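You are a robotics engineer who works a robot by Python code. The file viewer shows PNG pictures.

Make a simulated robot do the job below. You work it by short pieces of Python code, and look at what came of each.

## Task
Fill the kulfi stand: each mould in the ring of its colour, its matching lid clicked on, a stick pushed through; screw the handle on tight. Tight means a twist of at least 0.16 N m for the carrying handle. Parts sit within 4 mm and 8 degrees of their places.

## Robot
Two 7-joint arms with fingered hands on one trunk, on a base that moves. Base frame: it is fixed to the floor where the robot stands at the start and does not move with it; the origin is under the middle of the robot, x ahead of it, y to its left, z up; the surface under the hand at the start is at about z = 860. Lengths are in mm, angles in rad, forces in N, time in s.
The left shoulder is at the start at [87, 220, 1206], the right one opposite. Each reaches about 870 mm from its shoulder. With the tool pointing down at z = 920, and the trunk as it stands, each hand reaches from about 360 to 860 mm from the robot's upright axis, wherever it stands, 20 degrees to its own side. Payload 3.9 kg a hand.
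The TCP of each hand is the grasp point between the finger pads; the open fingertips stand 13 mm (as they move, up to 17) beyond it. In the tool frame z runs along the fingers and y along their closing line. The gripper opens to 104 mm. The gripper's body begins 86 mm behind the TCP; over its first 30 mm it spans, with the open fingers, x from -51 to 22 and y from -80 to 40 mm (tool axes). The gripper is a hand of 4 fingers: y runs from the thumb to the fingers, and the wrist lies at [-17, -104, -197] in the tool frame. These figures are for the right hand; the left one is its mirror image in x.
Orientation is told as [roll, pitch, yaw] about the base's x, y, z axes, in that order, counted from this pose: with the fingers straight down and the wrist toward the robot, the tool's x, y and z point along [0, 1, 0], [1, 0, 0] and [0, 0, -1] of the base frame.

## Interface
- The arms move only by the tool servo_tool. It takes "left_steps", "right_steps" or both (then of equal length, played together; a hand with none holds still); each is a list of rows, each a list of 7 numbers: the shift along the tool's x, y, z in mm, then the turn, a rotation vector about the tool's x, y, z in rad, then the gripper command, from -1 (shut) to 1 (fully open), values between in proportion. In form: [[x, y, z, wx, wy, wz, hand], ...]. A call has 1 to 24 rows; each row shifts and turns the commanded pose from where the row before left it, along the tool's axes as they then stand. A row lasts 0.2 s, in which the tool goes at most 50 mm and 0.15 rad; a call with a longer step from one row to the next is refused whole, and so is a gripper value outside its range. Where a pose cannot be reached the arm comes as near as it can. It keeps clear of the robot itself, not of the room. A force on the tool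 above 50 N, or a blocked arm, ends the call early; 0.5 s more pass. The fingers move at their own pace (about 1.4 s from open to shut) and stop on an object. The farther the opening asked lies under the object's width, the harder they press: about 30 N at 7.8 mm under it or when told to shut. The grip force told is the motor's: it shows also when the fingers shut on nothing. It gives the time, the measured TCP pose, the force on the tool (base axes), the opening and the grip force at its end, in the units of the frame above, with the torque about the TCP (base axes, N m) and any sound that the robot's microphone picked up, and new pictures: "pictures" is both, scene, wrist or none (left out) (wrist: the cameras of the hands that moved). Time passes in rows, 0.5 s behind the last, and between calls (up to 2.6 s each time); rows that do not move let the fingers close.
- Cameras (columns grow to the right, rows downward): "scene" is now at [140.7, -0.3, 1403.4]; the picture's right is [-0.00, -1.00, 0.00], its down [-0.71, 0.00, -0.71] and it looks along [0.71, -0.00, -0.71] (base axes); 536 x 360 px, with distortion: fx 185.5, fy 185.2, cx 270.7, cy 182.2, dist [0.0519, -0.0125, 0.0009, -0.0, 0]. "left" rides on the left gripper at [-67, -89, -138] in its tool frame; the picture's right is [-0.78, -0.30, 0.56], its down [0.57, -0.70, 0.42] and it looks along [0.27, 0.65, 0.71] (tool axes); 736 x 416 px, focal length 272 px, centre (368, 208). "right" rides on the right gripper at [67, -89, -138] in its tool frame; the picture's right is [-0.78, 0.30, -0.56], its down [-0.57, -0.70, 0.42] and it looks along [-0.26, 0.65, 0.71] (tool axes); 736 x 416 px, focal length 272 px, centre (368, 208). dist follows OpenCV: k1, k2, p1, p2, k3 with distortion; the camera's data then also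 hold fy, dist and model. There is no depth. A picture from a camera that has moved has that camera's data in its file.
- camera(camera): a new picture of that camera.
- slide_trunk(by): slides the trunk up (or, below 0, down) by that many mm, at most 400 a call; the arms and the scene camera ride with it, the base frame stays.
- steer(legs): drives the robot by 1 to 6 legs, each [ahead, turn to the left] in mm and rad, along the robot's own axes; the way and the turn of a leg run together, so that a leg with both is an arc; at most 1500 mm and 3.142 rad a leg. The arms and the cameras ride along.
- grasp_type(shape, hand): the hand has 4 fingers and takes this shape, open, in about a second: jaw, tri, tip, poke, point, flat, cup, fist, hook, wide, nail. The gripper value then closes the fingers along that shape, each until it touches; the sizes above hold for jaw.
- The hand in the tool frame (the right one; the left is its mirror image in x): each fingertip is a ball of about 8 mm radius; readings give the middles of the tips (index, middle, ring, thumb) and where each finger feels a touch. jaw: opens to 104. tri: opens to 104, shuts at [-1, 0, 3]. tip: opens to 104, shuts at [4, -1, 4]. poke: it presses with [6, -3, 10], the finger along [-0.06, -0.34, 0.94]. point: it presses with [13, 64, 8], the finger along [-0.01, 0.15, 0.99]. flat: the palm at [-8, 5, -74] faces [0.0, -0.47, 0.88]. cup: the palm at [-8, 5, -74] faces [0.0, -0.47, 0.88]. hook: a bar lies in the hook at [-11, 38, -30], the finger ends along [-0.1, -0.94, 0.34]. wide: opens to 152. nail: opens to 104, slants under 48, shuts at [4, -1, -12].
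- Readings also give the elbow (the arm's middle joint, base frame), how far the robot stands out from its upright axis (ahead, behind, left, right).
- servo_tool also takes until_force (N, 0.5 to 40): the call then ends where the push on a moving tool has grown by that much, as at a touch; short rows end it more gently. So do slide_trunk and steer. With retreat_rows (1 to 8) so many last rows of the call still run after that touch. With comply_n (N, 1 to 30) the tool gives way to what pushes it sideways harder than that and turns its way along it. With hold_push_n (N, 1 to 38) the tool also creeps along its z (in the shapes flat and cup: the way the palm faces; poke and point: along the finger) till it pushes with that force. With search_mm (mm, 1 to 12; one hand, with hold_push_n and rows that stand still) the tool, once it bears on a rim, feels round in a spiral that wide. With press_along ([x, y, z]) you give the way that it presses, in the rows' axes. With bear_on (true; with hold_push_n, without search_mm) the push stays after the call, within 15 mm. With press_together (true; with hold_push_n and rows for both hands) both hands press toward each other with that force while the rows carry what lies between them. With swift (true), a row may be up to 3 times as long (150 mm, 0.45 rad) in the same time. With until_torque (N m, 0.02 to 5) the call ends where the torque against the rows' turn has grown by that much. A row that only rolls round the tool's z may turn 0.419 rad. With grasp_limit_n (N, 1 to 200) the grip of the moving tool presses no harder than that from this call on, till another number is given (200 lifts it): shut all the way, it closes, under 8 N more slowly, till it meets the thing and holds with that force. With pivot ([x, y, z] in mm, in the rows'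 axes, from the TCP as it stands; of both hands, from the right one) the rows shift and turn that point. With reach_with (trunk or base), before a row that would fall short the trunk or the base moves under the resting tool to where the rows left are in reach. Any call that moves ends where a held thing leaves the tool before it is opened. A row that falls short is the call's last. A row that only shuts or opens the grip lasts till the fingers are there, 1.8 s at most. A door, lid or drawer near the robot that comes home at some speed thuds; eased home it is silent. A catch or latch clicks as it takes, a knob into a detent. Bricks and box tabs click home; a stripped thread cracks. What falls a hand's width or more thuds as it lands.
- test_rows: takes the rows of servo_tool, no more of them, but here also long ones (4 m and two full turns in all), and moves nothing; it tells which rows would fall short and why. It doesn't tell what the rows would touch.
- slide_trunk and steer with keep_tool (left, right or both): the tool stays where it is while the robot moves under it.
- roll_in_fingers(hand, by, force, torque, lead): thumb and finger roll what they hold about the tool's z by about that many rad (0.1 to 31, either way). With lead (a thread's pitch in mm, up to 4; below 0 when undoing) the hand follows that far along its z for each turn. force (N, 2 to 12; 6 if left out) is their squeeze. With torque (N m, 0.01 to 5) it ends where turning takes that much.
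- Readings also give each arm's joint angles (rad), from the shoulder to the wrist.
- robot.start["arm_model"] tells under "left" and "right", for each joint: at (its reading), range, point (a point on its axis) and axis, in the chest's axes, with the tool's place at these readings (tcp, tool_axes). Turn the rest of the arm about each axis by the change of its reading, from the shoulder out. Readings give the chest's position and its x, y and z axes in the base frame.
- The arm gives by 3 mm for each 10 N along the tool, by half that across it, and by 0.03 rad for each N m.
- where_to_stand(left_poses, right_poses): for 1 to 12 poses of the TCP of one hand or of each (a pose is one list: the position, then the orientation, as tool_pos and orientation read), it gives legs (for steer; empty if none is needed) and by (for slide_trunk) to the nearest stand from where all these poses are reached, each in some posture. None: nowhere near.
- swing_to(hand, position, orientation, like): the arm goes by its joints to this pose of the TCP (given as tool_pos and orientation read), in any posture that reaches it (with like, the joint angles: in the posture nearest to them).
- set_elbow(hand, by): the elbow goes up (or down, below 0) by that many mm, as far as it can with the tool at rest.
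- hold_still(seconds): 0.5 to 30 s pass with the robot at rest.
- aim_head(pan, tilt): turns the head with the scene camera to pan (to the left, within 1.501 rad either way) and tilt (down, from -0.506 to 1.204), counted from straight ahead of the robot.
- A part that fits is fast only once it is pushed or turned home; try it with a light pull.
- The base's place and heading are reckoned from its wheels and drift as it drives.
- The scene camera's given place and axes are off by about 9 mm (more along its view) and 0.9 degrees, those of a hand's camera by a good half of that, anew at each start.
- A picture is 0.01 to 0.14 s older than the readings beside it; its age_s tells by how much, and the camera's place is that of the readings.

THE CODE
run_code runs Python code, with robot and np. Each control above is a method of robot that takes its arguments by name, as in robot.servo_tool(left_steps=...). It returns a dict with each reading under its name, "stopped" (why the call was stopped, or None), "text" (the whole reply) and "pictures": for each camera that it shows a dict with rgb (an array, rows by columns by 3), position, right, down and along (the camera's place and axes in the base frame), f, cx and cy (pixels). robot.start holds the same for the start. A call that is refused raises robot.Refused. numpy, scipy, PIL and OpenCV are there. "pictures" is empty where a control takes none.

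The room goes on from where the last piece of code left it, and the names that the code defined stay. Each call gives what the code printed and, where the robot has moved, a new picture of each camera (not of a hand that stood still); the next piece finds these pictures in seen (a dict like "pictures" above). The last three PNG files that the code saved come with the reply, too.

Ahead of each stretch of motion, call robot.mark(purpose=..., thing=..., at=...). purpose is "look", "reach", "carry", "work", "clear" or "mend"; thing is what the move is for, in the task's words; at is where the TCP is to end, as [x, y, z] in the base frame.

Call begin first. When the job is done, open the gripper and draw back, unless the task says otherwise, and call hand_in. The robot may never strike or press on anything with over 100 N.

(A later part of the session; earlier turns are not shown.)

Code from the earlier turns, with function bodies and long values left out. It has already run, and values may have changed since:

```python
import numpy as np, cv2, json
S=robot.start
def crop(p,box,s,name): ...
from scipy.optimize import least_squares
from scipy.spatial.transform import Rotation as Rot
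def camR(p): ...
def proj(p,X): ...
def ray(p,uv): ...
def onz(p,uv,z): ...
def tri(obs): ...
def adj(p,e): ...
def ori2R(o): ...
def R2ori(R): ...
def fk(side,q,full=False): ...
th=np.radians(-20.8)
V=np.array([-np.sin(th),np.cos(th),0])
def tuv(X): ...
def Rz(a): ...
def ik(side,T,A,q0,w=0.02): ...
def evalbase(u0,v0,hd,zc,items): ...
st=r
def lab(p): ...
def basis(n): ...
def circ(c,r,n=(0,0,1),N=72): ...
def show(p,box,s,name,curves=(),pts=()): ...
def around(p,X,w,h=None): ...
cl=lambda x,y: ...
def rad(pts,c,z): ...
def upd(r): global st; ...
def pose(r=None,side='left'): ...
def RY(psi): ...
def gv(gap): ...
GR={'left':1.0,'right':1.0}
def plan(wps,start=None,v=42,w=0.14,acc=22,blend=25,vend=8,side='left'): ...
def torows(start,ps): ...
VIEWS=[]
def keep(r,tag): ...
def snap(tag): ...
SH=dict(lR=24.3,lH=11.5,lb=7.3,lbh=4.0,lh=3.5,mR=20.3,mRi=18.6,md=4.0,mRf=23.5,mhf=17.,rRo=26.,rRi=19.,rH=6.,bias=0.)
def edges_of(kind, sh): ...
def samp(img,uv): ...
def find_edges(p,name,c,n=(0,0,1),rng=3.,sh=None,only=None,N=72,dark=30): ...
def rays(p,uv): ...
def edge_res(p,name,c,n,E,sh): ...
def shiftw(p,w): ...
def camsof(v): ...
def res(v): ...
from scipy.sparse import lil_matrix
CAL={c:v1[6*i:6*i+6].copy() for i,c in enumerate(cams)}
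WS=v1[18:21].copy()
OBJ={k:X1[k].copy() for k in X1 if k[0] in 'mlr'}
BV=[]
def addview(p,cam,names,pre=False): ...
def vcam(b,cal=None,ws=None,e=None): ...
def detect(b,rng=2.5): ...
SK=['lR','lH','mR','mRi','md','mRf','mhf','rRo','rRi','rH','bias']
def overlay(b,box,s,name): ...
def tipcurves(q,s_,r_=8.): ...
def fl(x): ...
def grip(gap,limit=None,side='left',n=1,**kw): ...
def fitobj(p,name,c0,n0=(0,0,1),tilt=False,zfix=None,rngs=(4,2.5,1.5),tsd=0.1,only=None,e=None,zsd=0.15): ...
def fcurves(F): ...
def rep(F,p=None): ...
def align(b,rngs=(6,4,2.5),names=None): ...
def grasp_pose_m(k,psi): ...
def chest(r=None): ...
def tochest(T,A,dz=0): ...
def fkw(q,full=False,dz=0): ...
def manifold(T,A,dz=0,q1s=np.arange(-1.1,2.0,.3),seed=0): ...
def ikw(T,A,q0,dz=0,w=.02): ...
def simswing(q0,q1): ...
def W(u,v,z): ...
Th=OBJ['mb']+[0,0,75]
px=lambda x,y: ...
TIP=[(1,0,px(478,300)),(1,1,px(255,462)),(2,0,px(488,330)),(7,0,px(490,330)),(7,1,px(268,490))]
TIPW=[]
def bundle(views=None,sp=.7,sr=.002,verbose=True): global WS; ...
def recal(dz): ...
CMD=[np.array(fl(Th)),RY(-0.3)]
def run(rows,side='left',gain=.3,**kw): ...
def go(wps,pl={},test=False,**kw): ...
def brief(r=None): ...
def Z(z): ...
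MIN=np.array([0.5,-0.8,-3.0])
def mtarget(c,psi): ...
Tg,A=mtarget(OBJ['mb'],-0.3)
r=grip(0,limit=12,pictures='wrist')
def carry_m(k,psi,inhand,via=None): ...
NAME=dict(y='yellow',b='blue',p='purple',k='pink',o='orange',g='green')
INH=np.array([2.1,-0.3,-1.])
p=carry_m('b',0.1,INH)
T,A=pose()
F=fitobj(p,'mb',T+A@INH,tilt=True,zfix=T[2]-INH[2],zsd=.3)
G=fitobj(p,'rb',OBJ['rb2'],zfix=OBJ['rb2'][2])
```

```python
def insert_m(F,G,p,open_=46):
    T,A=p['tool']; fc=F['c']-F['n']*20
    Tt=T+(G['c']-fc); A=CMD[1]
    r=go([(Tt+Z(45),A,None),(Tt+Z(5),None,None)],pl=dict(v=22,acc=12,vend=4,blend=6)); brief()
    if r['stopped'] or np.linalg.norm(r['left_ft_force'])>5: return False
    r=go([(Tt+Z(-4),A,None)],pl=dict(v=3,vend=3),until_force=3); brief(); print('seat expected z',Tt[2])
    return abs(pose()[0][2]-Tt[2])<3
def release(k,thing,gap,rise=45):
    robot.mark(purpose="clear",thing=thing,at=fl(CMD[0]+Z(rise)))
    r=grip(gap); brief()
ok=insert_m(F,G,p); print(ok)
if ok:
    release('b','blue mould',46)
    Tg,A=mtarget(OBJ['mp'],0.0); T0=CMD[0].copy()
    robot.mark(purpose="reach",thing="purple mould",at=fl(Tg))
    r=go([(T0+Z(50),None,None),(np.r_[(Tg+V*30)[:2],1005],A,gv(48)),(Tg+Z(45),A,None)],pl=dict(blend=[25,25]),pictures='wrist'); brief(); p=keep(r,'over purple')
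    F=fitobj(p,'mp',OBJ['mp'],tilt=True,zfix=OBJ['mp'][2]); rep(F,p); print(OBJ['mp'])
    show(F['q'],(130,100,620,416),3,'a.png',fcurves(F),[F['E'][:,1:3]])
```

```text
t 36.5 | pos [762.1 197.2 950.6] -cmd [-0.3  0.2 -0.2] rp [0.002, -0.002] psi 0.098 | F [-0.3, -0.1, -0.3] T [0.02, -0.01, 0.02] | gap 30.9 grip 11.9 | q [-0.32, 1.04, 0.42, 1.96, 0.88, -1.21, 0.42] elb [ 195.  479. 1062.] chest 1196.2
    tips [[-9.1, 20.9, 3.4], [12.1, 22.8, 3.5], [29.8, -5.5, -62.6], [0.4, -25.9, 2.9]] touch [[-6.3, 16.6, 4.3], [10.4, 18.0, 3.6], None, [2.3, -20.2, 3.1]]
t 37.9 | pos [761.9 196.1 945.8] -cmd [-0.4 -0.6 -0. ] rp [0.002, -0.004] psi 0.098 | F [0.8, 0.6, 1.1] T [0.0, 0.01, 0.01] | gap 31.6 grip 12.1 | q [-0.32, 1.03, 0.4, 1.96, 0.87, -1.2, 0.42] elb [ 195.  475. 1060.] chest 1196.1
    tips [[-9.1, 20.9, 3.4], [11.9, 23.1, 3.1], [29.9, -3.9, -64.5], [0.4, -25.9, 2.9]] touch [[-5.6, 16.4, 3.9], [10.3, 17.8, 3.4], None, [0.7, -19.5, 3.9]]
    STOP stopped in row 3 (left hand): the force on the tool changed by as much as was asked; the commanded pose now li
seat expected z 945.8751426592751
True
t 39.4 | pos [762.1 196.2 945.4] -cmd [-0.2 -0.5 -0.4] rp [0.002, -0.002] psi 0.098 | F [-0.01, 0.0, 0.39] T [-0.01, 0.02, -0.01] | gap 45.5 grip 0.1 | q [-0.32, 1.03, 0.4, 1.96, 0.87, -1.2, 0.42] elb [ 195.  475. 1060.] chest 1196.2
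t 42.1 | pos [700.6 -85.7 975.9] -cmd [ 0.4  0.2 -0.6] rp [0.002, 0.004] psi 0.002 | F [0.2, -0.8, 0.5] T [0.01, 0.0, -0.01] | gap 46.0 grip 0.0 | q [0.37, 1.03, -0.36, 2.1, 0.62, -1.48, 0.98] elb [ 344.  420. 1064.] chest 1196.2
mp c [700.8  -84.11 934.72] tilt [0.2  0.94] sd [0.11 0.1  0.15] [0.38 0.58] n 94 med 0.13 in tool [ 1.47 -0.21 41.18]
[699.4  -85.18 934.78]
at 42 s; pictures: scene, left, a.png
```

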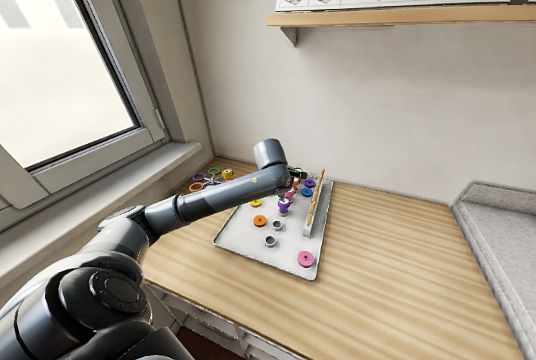

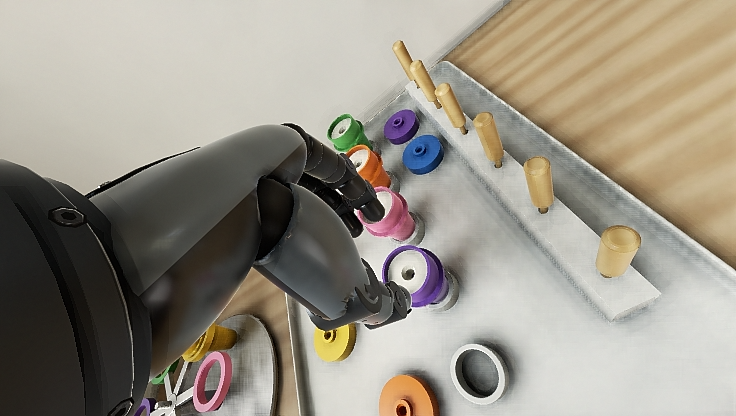

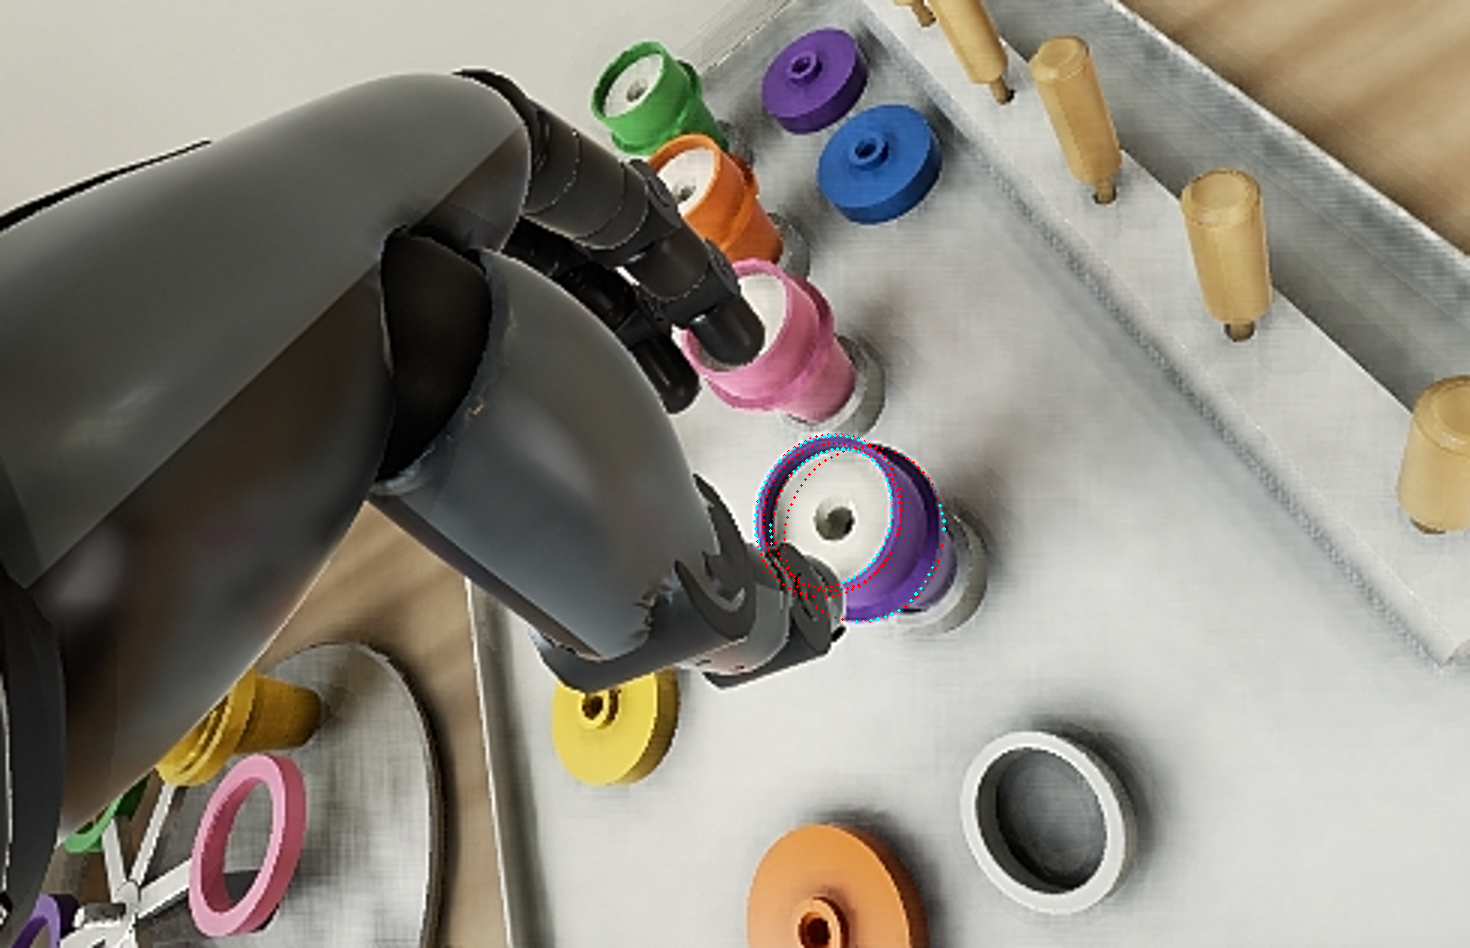

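```python
MIN=np.array([1.2,-0.6,-2.5])
def pick_m(k,F,p):
    T,A=p['tool']; Tg=F['c']-A@MIN+(CMD[0]-T)*0.5; A=CMD[1]
    r=go([(Tg+Z(22),A,None),(Tg,None,None)],pl=dict(v=22,vend=4,acc=14,blend=8)); brief()
    if np.linalg.norm(r['left_ft_force'])>3: print('contact!'); return None
    r=grip(0,limit=12); brief()
    return np.array([1.3,-0.6,pose()[0][2]-F['c'][2]]) if 28<r['left_finger_gap']<36 else None
def look_m(k,p,INH):
    T,A=pose(); F=fitobj(p,'m'+k,T+A@INH,tilt=True,zfix=T[2]-INH[2],zsd=.3,tsd=.04); rep(F,p)
    G=fitobj(p,'r'+k,OBJ['r'+k+'2'],zfix=OBJ['r'+k+'2'][2]); rep(G); print(OBJ['r'+k+'2'])
    show(F['q'],(300,150,520,370),5,'a.png',fcurves(F)+fcurves(G),[F['E'][:,1:3],G['E'][:,1:3]]); return F,G
INH=pick_m('p',F,p); print(INH)
if INH is not None:
    p=carry_m('p',0.1,INH); F,G=look_m('p',p,INH)
```

```text
t 43.4 | pos [700.4 -86.  931.3] -cmd [-0.2 -0.3 -0.9] rp [0.002, 0.004] psi 0.002 | F [1.3, -0.7, 0.3] T [0.01, -0.02, 0.0] | gap 46.0 grip 0.1 | q [0.32, 1.01, -0.43, 2.06, 0.54, -1.39, 1.0] elb [ 332.  420. 1050.] chest 1196.7
t 44.5 | pos [700.6 -86.4 931.1] -cmd [-0.  -0.7 -1.1] rp [0.0, 0.004] psi 0.002 | F [0.11, 0.04, 0.11] T [0.01, -0.03, -0.03] | gap 33.3 grip 11.9 | q [0.32, 1.01, -0.43, 2.06, 0.54, -1.39, 1.0] elb [ 332.  420. 1050.] chest 1196.6
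    tips [[-8.8, 24.2, 4.4], [11.3, 22.9, 4.5], [31.1, -7.4, -55.8], [0.6, -26.0, 2.1]] touch [[-5.8, 18.9, 4.2], [8.2, 17.9, 3.6], None, [0.2, -19.0, 3.7]]
[ 1.3  -0.6  -3.62]
15 every row is in reach
t 48.0 | pos [ 855.3  271.6 1007. ] -cmd [ 0.5 -0.5 -0.7] rp [-0.003, 0.002] psi 0.099 | F [-0.1, 0.3, 0.8] T [-0.01, 0.02, 0.02] | gap 30.9 grip 11.7 | q [-0.01, 1.22, 0.38, 1.48, 1.1, -1.24, 0.11] elb [ 271.  479. 1106.] chest 1195.9
    tips [[-9.3, 23.4, 4.1], [11.1, 21.9, 3.3], [30.8, -5.0, -64.4], [-1.4, -24.2, 2.8]] touch [[-6.4, 19.5, 4.1], [7.9, 18.7, 4.1], None, [-0.4, -18.9, 3.0]]
mp c [ 854.53  272.83 1010.62] tilt [ 0.07 -0.66] sd [0.32 0.14 0.3 ] [1.23 0.94] n 24 med 0.10 in tool [ 0.98 -1.07 -3.62]
rp c [856.06 273.61 926.95] tilt [-0.  0.] sd [0.12 0.1  0.15] [0.01 0.01] n 73 med 0.24
[854.4  273.79 926.93]
at 48 s; pictures: scene, left, a.png
```

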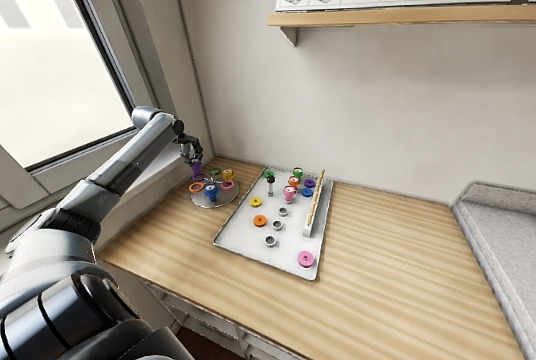

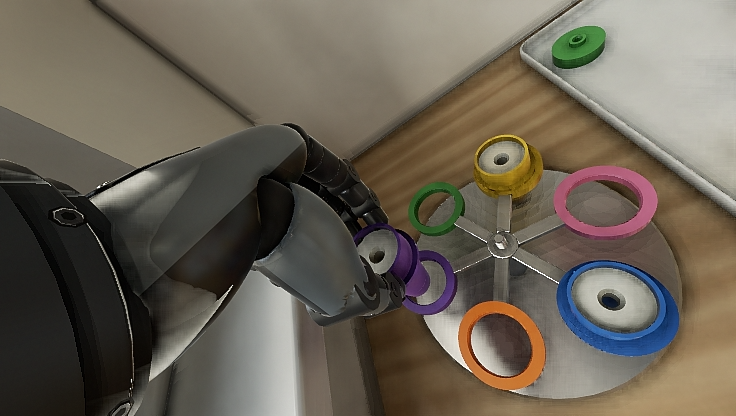

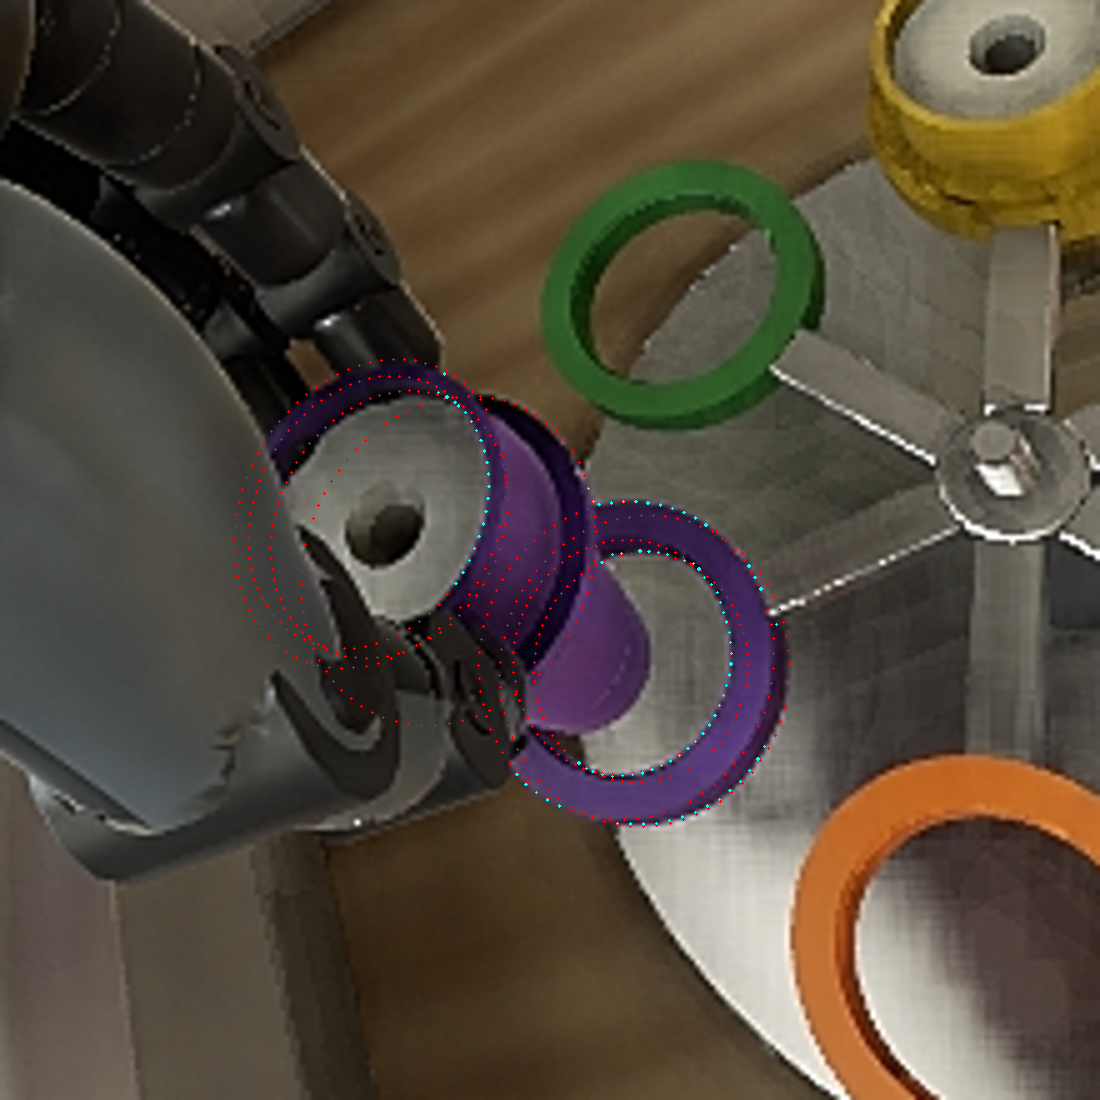

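```python
def next_m(k,psi=0.0):
    Tg,A=mtarget(OBJ['m'+k]+[1,.7,0],psi); T0=CMD[0].copy()
    robot.mark(purpose="reach",thing=NAME[k]+" mould",at=fl(Tg))
    d=np.r_[(Tg-T0)[:2],0]; d/=np.linalg.norm(d)
    wp=[(T0+Z(60),None,None),(np.r_[(Tg-d*25)[:2],1012],A,gv(48)),(Tg+Z(45),A,None)]; pl=dict(blend=[30,22])
    if not go(wp,pl=pl,test=True): return None,None
    r=go(wp,pl=pl,pictures='wrist'); brief(); p=keep(r,'over '+k)
    F=fitobj(p,'m'+k,OBJ['m'+k],tilt=True,zfix=OBJ['m'+k][2]); rep(F,p); print(OBJ['m'+k])
    show(F['q'],(130,100,620,416),3,'b.png',fcurves(F),[F['E'][:,1:3]]); return F,p
ok=insert_m(F,G,p); print(ok)
if ok:
    release('p','purple mould',46); F,p=next_m('k')
```

```text
t 49.2 | pos [856.7 272.5 947.4] -cmd [-0.1  0.2 -0.7] rp [-0.003, 0.002] psi 0.099 | F [-0.2, 1.1, -0.5] T [-0.03, 0.0, -0.01] | gap 30.2 grip 12.0 | q [-0.03, 1.15, 0.31, 1.44, 1.06, -1.13, 0.1] elb [ 264.  473. 1087.] chest 1196.6
    tips [[-9.3, 23.4, 4.1], [11.1, 21.9, 3.3], [29.6, -4.3, -64.0], [-0.2, -25.1, 3.6]] touch [[-5.3, 18.0, 3.9], [8.4, 17.7, 3.6], None, [-0.2, -19.5, 2.1]]
t 50.5 | pos [856.9 272.3 942.5] -cmd [ 0.   0.1 -0. ] rp [-0.003, 0.001] psi 0.099 | F [-0.8, -0.5, 1.7] T [0.0, 0.0, -0.02] | gap 30.2 grip 11.9 | q [-0.03, 1.14, 0.3, 1.44, 1.05, -1.12, 0.1] elb [ 262.  473. 1086.] chest 1196.6
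    tips [[-9.3, 23.4, 4.1], [11.1, 21.9, 3.3], [29.6, -4.3, -64.0], [-0.2, -25.1, 3.6]] touch [[-6.2, 18.6, 3.4], [9.8, 18.1, 4.9], None, [-0.6, -18.8, 2.6]]
    STOP stopped in row 3 (left hand): the force on the tool changed by as much as was asked; the commanded pose now li
seat expected z 943.3307206204316
True
t 51.8 | pos [857.1 272.1 942.2] -cmd [ 0.2 -0.1 -0.3] rp [-0.003, 0.002] psi 0.099 | F [-0.11, 0.04, 0.39] T [0.0, 0.0, -0.02] | gap 45.3 grip 0.0 | q [-0.03, 1.14, 0.3, 1.44, 1.05, -1.12, 0.1] elb [ 262.  473. 1086.] chest 1196.6
13 every row is in reach
t 55.4 | pos [ 765.6 -111.1  978. ] -cmd [-0.4 -0.5  0.5] rp [-0.005, -0.001] psi 0.004 | F [0.5, -0.1, -0.1] T [0.01, -0.02, -0.02] | gap 46.5 grip 0.0 | q [0.54, 0.92, -0.41, 1.81, 0.61, -1.42, 0.85] elb [ 385.  384. 1063.] chest 1199.8
mk c [ 765.52 -110.12  934.73] tilt [ 0.12 -0.33] sd [0.11 0.09 0.14] [0.36 0.57] n 83 med 0.06 in tool [ 1.11 -0.46 43.26]
[ 765.04 -109.72  934.73]
at 55 s; pictures: scene, left, b.png
```

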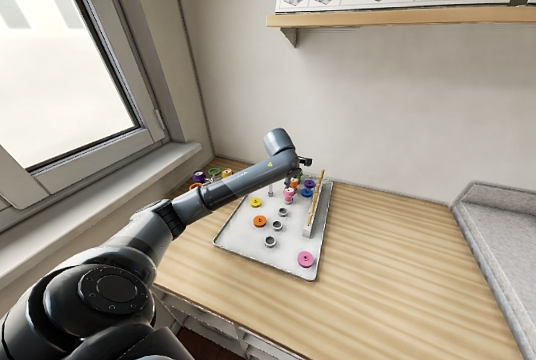

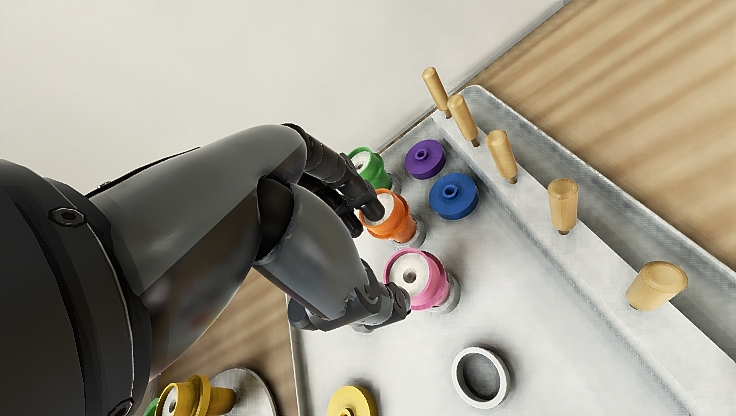

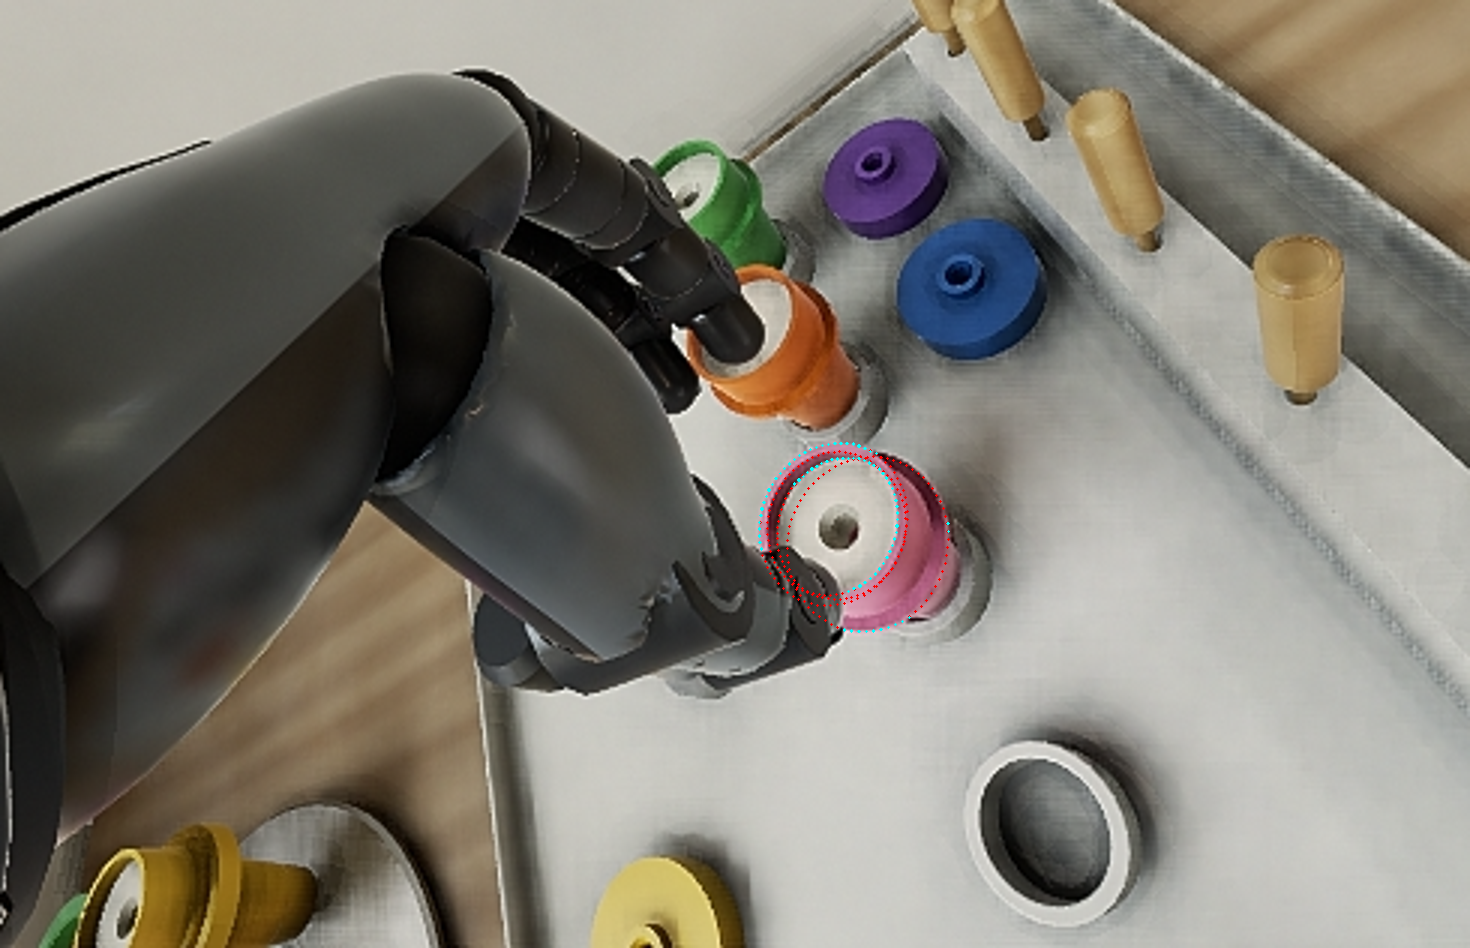

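```python
INH=pick_m('k',F,p); print(INH)
if INH is not None:
    p=carry_m('k',-0.12,INH,via=[(W(700,205,1025),None,None)]); F,G=look_m('k',p,INH)
    off=np.linalg.norm((F['c']-G['c'])[:2]); print(off)
    if off<4 and np.degrees(np.linalg.norm(F['n'][:2]))<5:
        ok=insert_m(F,G,p); print(ok)
        if ok: release('k','pink mould',44); F,p=next_m('o')
```

```text
t 56.5 | pos [ 766.3 -110.5  932.4] -cmd [0.3 0.5 0.3] rp [-0.003, -0.001] psi 0.004 | F [0.4, 0.7, 0.1] T [-0.02, 0.03, 0.01] | gap 46.5 grip 0.1 | q [0.49, 0.89, -0.45, 1.77, 0.54, -1.33, 0.86] elb [ 373.  378. 1047.] chest 1199.8
t 57.6 | pos [ 766.4 -110.7  932.5] -cmd [0.4 0.3 0.4] rp [-0.005, -0.001] psi 0.004 | F [0.0, -0.01, 0.12] T [0.01, 0.01, 0.01] | gap 33.1 grip 8.4 | q [0.49, 0.89, -0.45, 1.78, 0.55, -1.33, 0.86] elb [ 373.  378. 1047.] chest 1199.8
    tips [[-9.4, 23.1, 4.2], [10.8, 22.8, 4.2], [30.2, -6.5, -55.3], [-0.6, -25.6, 2.5]] touch [[-6.1, 18.0, 2.7], [7.9, 18.1, 3.8], None, [-0.5, -18.6, 2.3]]
[ 1.3  -0.6  -2.23]
12 every row is in reach
t 60.5 | pos [ 804.8  143.3 1008.1] -cmd [0.6 0.5 0.1] rp [0.001, 0.004] psi -0.118 | F [0.3, 0.0, -0.5] T [0.03, 0.02, 0.0] | gap 29.6 grip 12.1 | q [-0.0, 1.14, 0.3, 1.8, 1.06, -1.3, 0.22] elb [ 270.  471. 1089.] chest 1199.3
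    tips [[-9.4, 23.1, 4.2], [10.8, 22.8, 4.2], [29.7, -3.8, -65.4], [1.3, -25.5, 3.2]] touch [[-5.6, 19.0, 4.3], [8.4, 18.6, 4.1], None, [0.7, -19.4, 3.0]]
mk c [ 806.4   142.89 1010.33] tilt [ 2.54 -1.26] sd [0.25 0.11 0.3 ] [0.47 0.82] n 36 med 0.09 in tool [ 0.38  1.59 -2.23]
rk c [803.97 142.99 927.01] tilt [-0.  0.] sd [0.11 0.08 0.15] [0.01 0.01] n 79 med 0.15
[804.06 143.95 926.99]
2.4279743927535304
t 62.0 | pos [803.1 143.4 949.5] -cmd [-0.1  0.3 -0.2] rp [0.001, 0.005] psi -0.118 | F [0.0, -0.6, 0.1] T [0.02, 0.0, -0.01] | gap 29.7 grip 12.4 | q [-0.05, 1.07, 0.24, 1.78, 0.98, -1.2, 0.2] elb [ 257.  464. 1065.] chest 1199.3
    tips [[-9.4, 23.1, 4.2], [10.8, 22.8, 4.2], [29.7, -3.8, -65.4], [1.3, -25.5, 3.2]] touch [[-6.1, 18.3, 4.2], [7.4, 18.7, 3.7], None, [0.8, -19.4, 2.6]]
t 63.4 | pos [804.  142.2 943.3] -cmd [ 0.5 -0.6  0. ] rp [0.001, 0.003] psi -0.118 | F [0.2, 0.3, 1.1] T [-0.01, -0.02, 0.0] | gap 31.5 grip 11.9 | q [-0.05, 1.06, 0.23, 1.78, 0.97, -1.19, 0.2] elb [ 258.  464. 1064.] chest 1199.3
    tips [[-8.8, 23.5, 2.9], [10.8, 22.8, 4.2], [29.7, -3.8, -65.4], [0.4, -25.8, 2.7]] touch [[-6.0, 18.3, 2.5], [8.1, 18.4, 3.0], None, [0.2, -18.8, 2.7]]
    STOP stopped in row 3 (left hand): the force on the tool changed by as much as was asked; the commanded pose now li
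seat expected z 944.7567721344941
True
t 64.9 | pos [804.1 142.1 942.8] -cmd [ 0.6 -0.7 -0.5] rp [0.001, 0.005] psi -0.118 | F [0.05, 0.31, 0.2] T [0.01, -0.01, 0.02] | gap 43.4 grip 0.1 | q [-0.05, 1.06, 0.23, 1.78, 0.97, -1.19, 0.2] elb [ 257.  465. 1060.] chest 1199.3
11 every row is in reach
t 67.4 | pos [ 830.1 -135.   976.2] -cmd [-1.1 -0.  -0.6] rp [0.003, -0.002] psi -0.003 | F [0.1, -0.7, 0.1] T [0.03, -0.03, 0.02] | gap 45.4 grip 0.1 | q [0.73, 0.81, -0.45, 1.48, 0.6, -1.34, 0.7] elb [ 419.  341. 1074.] chest 1199.3
mo c [ 828.46 -135.59  934.55] tilt [0.29 0.02] sd [0.11 0.09 0.15] [0.36 0.51] n 106 med 0.16 in tool [-1.26 -1.4  41.65]
[ 830.56 -134.32  934.62]
at 67 s; pictures: scene, left, a.png, b.png
```

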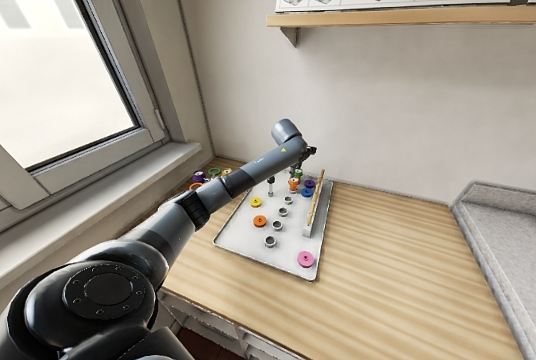

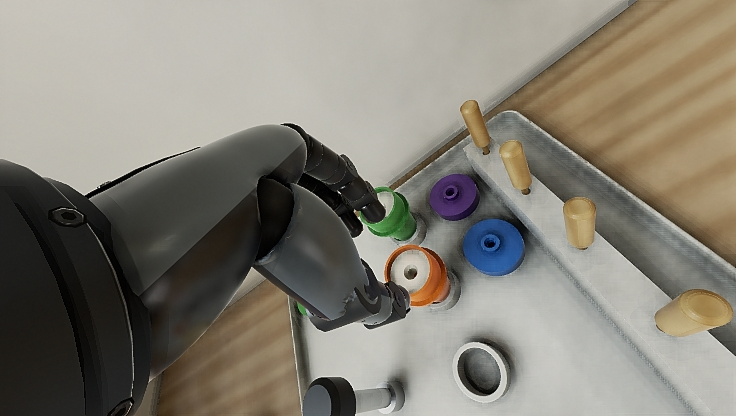

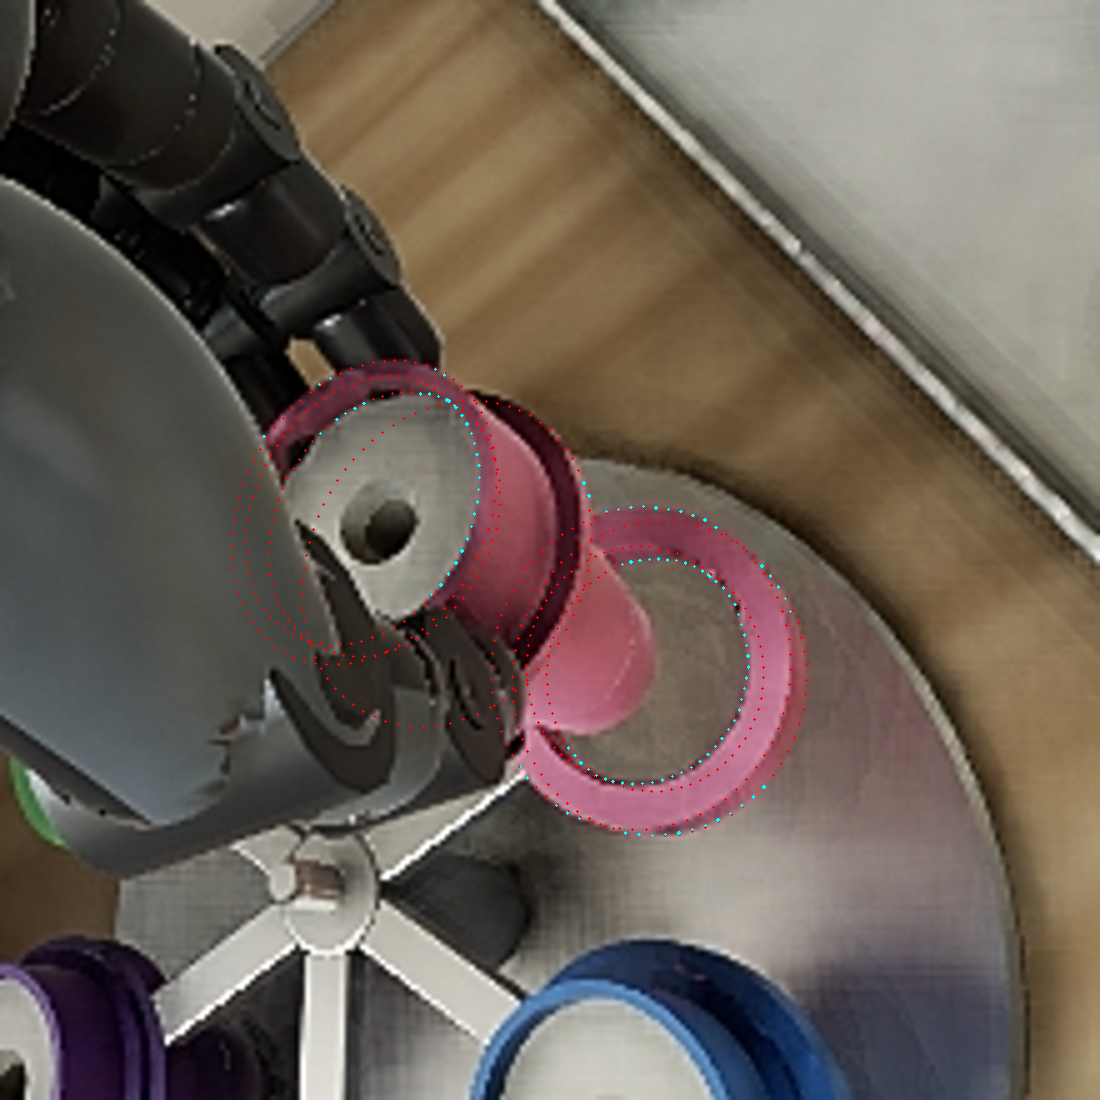

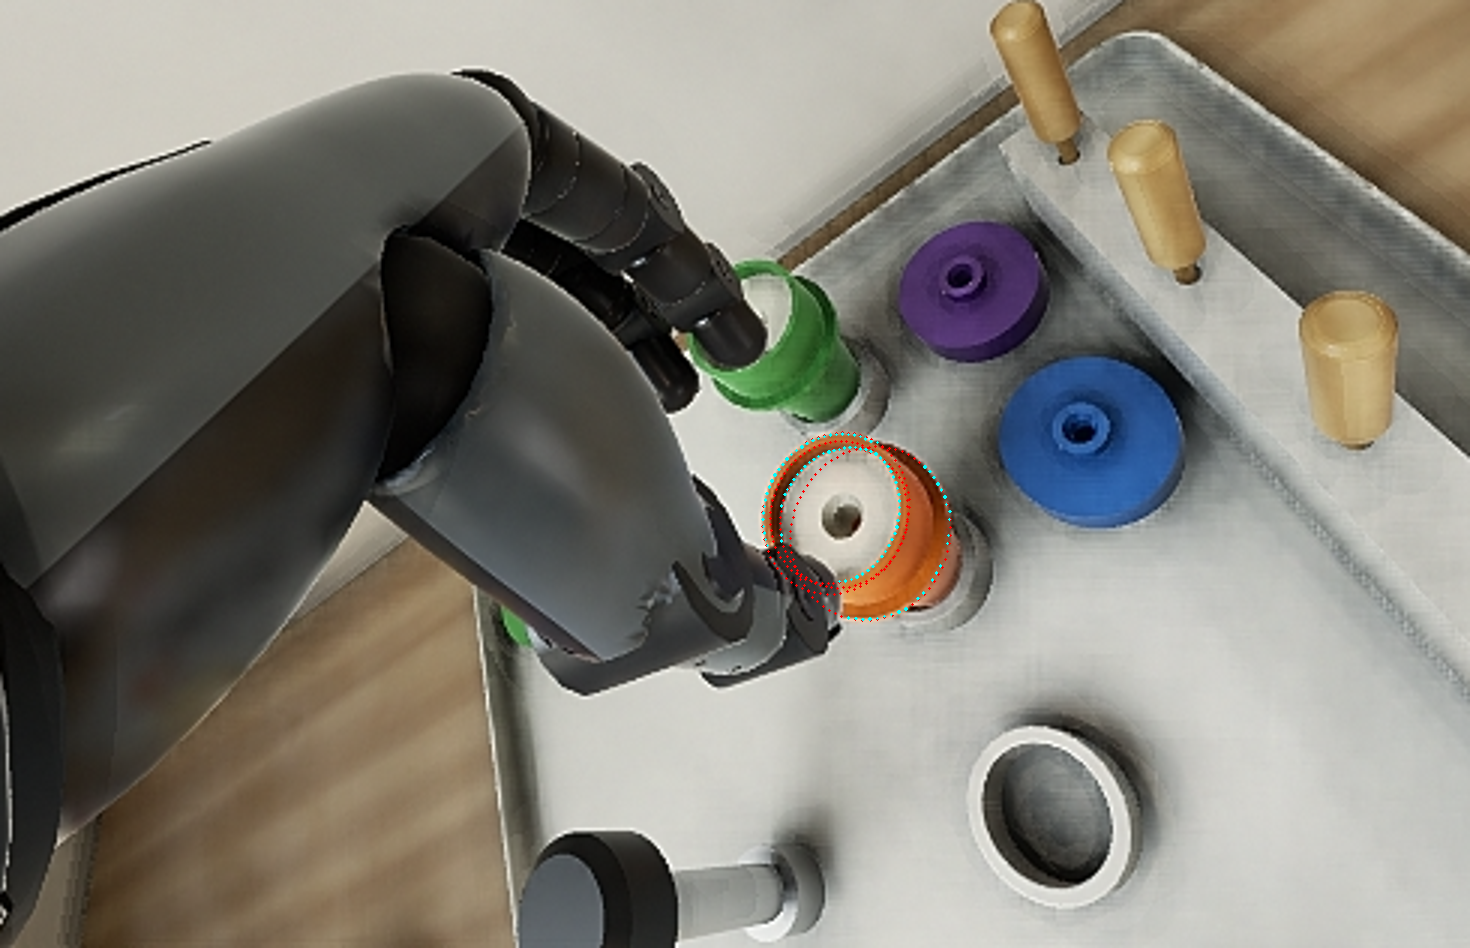

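```python
INH=pick_m('o',F,p); print(INH)
if INH is not None:
    p=carry_m('o',-0.2,INH,via=[(W(820,180,1052),None,None),(W(750,320,1052),None,None)]); F,G=look_m('o',p,INH)
    off=np.linalg.norm((F['c']-G['c'])[:2]); print(off)
    if off<4 and np.degrees(np.linalg.norm(F['n'][:2]))<5:
        ok=insert_m(F,G,p); print(ok)
        if ok: release('o','orange mould',44); F,p=next_m('g')
```

```text
t 68.7 | pos [ 828.7 -137.8  931.5] -cmd [-0.3 -0.6 -0.6] rp [0.003, -0.002] psi -0.003 | F [0.0, -0.8, -0.5] T [-0.01, 0.02, 0.02] | gap 45.4 grip 0.0 | q [0.68, 0.78, -0.48, 1.45, 0.56, -1.26, 0.72] elb [ 409.  336. 1057.] chest 1199.3
t 69.8 | pos [ 828.8 -137.7  931.2] -cmd [-0.2 -0.5 -0.9] rp [0.003, -0.002] psi -0.003 | F [0.2, -0.11, 0.11] T [0.0, 0.02, 0.02] | gap 31.5 grip 11.9 | q [0.68, 0.78, -0.48, 1.45, 0.56, -1.26, 0.72] elb [ 409.  336. 1057.] chest 1199.3
    tips [[-9.6, 21.4, 3.6], [10.9, 23.8, 3.1], [29.9, -6.8, -56.0], [0.3, -26.1, 3.4]] touch [[-5.9, 17.6, 3.3], [8.6, 19.1, 4.5], None, [0.0, -20.4, 2.6]]
[ 1.3  -0.6  -3.35]
16 every row is in reach
t 74.0 | pos [ 785.7  265.3 1007.6] -cmd [-0.4  1.7 -0.3] rp [0.003, 0.001] psi -0.199 | F [0.2, -0.2, -0.9] T [0.0, -0.03, 0.02] | gap 29.1 grip 12.1 | q [-0.16, 1.05, 0.65, 1.7, 1.18, -1.41, -0.18] elb [ 229.  473. 1068.] chest 1200.0
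    tips [[-9.0, 21.4, 4.6], [10.7, 22.7, 4.5], [30.0, -4.3, -63.7], [0.3, -26.1, 3.4]] touch [[-6.3, 17.1, 5.1], [9.6, 17.5, 4.4], None, [0.1, -19.9, 3.2]]
mo c [ 785.66  267.41 1010.97] tilt [-0.6   1.19] sd [0.28 0.14 0.3 ] [0.86 0.71] n 31 med 0.08 in tool [ 1.78 -1.16 -3.37]
ro c [785.81 264.64 926.9 ] tilt [-0. -0.] sd [0.12 0.09 0.15] [0.01 0.01] n 95 med 0.26
[786.42 264.28 926.91]
2.7777274707669166
t 75.4 | pos [785.9 262.4 948.2] -cmd [ 0.2 -0.4 -0.2] rp [0.003, 0.001] psi -0.199 | F [0.5, -0.1, -0.3] T [0.01, 0.0, 0.0] | gap 29.7 grip 11.9 | q [-0.19, 0.97, 0.58, 1.69, 1.13, -1.31, -0.23] elb [ 218.  464. 1047.] chest 1200.0
    tips [[-9.0, 21.4, 4.6], [10.7, 22.7, 4.5], [30.0, -4.3, -63.7], [1.0, -26.9, 2.8]] touch [[-7.0, 17.0, 3.7], [9.0, 19.9, 3.8], None, [0.8, -19.7, 3.1]]
t 76.6 | pos [786.3 261.  942.4] -cmd [ 0.4 -1.3 -0. ] rp [0.003, -0.001] psi -0.199 | F [0.1, -0.8, 1.0] T [-0.06, -0.02, 0.0] | gap 29.9 grip 12.5 | q [-0.19, 0.96, 0.57, 1.69, 1.12, -1.3, -0.23] elb [ 214.  465. 1045.] chest 1199.9
    tips [[-9.8, 20.4, 3.5], [11.5, 23.7, 4.2], [30.0, -4.3, -63.7], [1.0, -26.9, 2.8]] touch [[-6.1, 16.6, 4.4], [8.8, 19.8, 3.8], None, [0.9, -20.1, 3.2]]
    STOP stopped in row 3 (left hand): the force on the tool changed by as much as was asked; the commanded pose now li
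seat expected z 943.517117091577
True
t 78.1 | pos [786.4 261.2 942. ] -cmd [ 0.5 -1.1 -0.4] rp [0.003, 0.001] psi -0.199 | F [0.03, -0.16, 0.43] T [0.01, 0.0, 0.04] | gap 44.2 grip 0.1 | q [-0.19, 0.96, 0.57, 1.69, 1.12, -1.3, -0.23] elb [ 214.  465. 1045.] chest 1200.0
15 every row is in reach
t 81.6 | pos [ 896.7 -160.3  979.9] -cmd [-0.4 -0.7  1.8] rp [0.0, -0.003] psi -0.006 | F [-0.1, -0.1, 0.6] T [-0.01, -0.01, 0.01] | gap 46.8 grip 0.0 | q [0.97, 0.66, -0.46, 1.01, 0.59, -1.21, 0.52] elb [ 456.  272. 1104.] chest 1200.0
mg c [ 895.72 -159.82  934.79] tilt [ 0.1  -0.37] sd [0.11 0.09 0.15] [0.37 0.58] n 85 med 0.07 in tool [ 0.1  -1.22 45.11]
[ 896.09 -158.66  934.76]
at 82 s; pictures: scene, left, a.png, b.png
```

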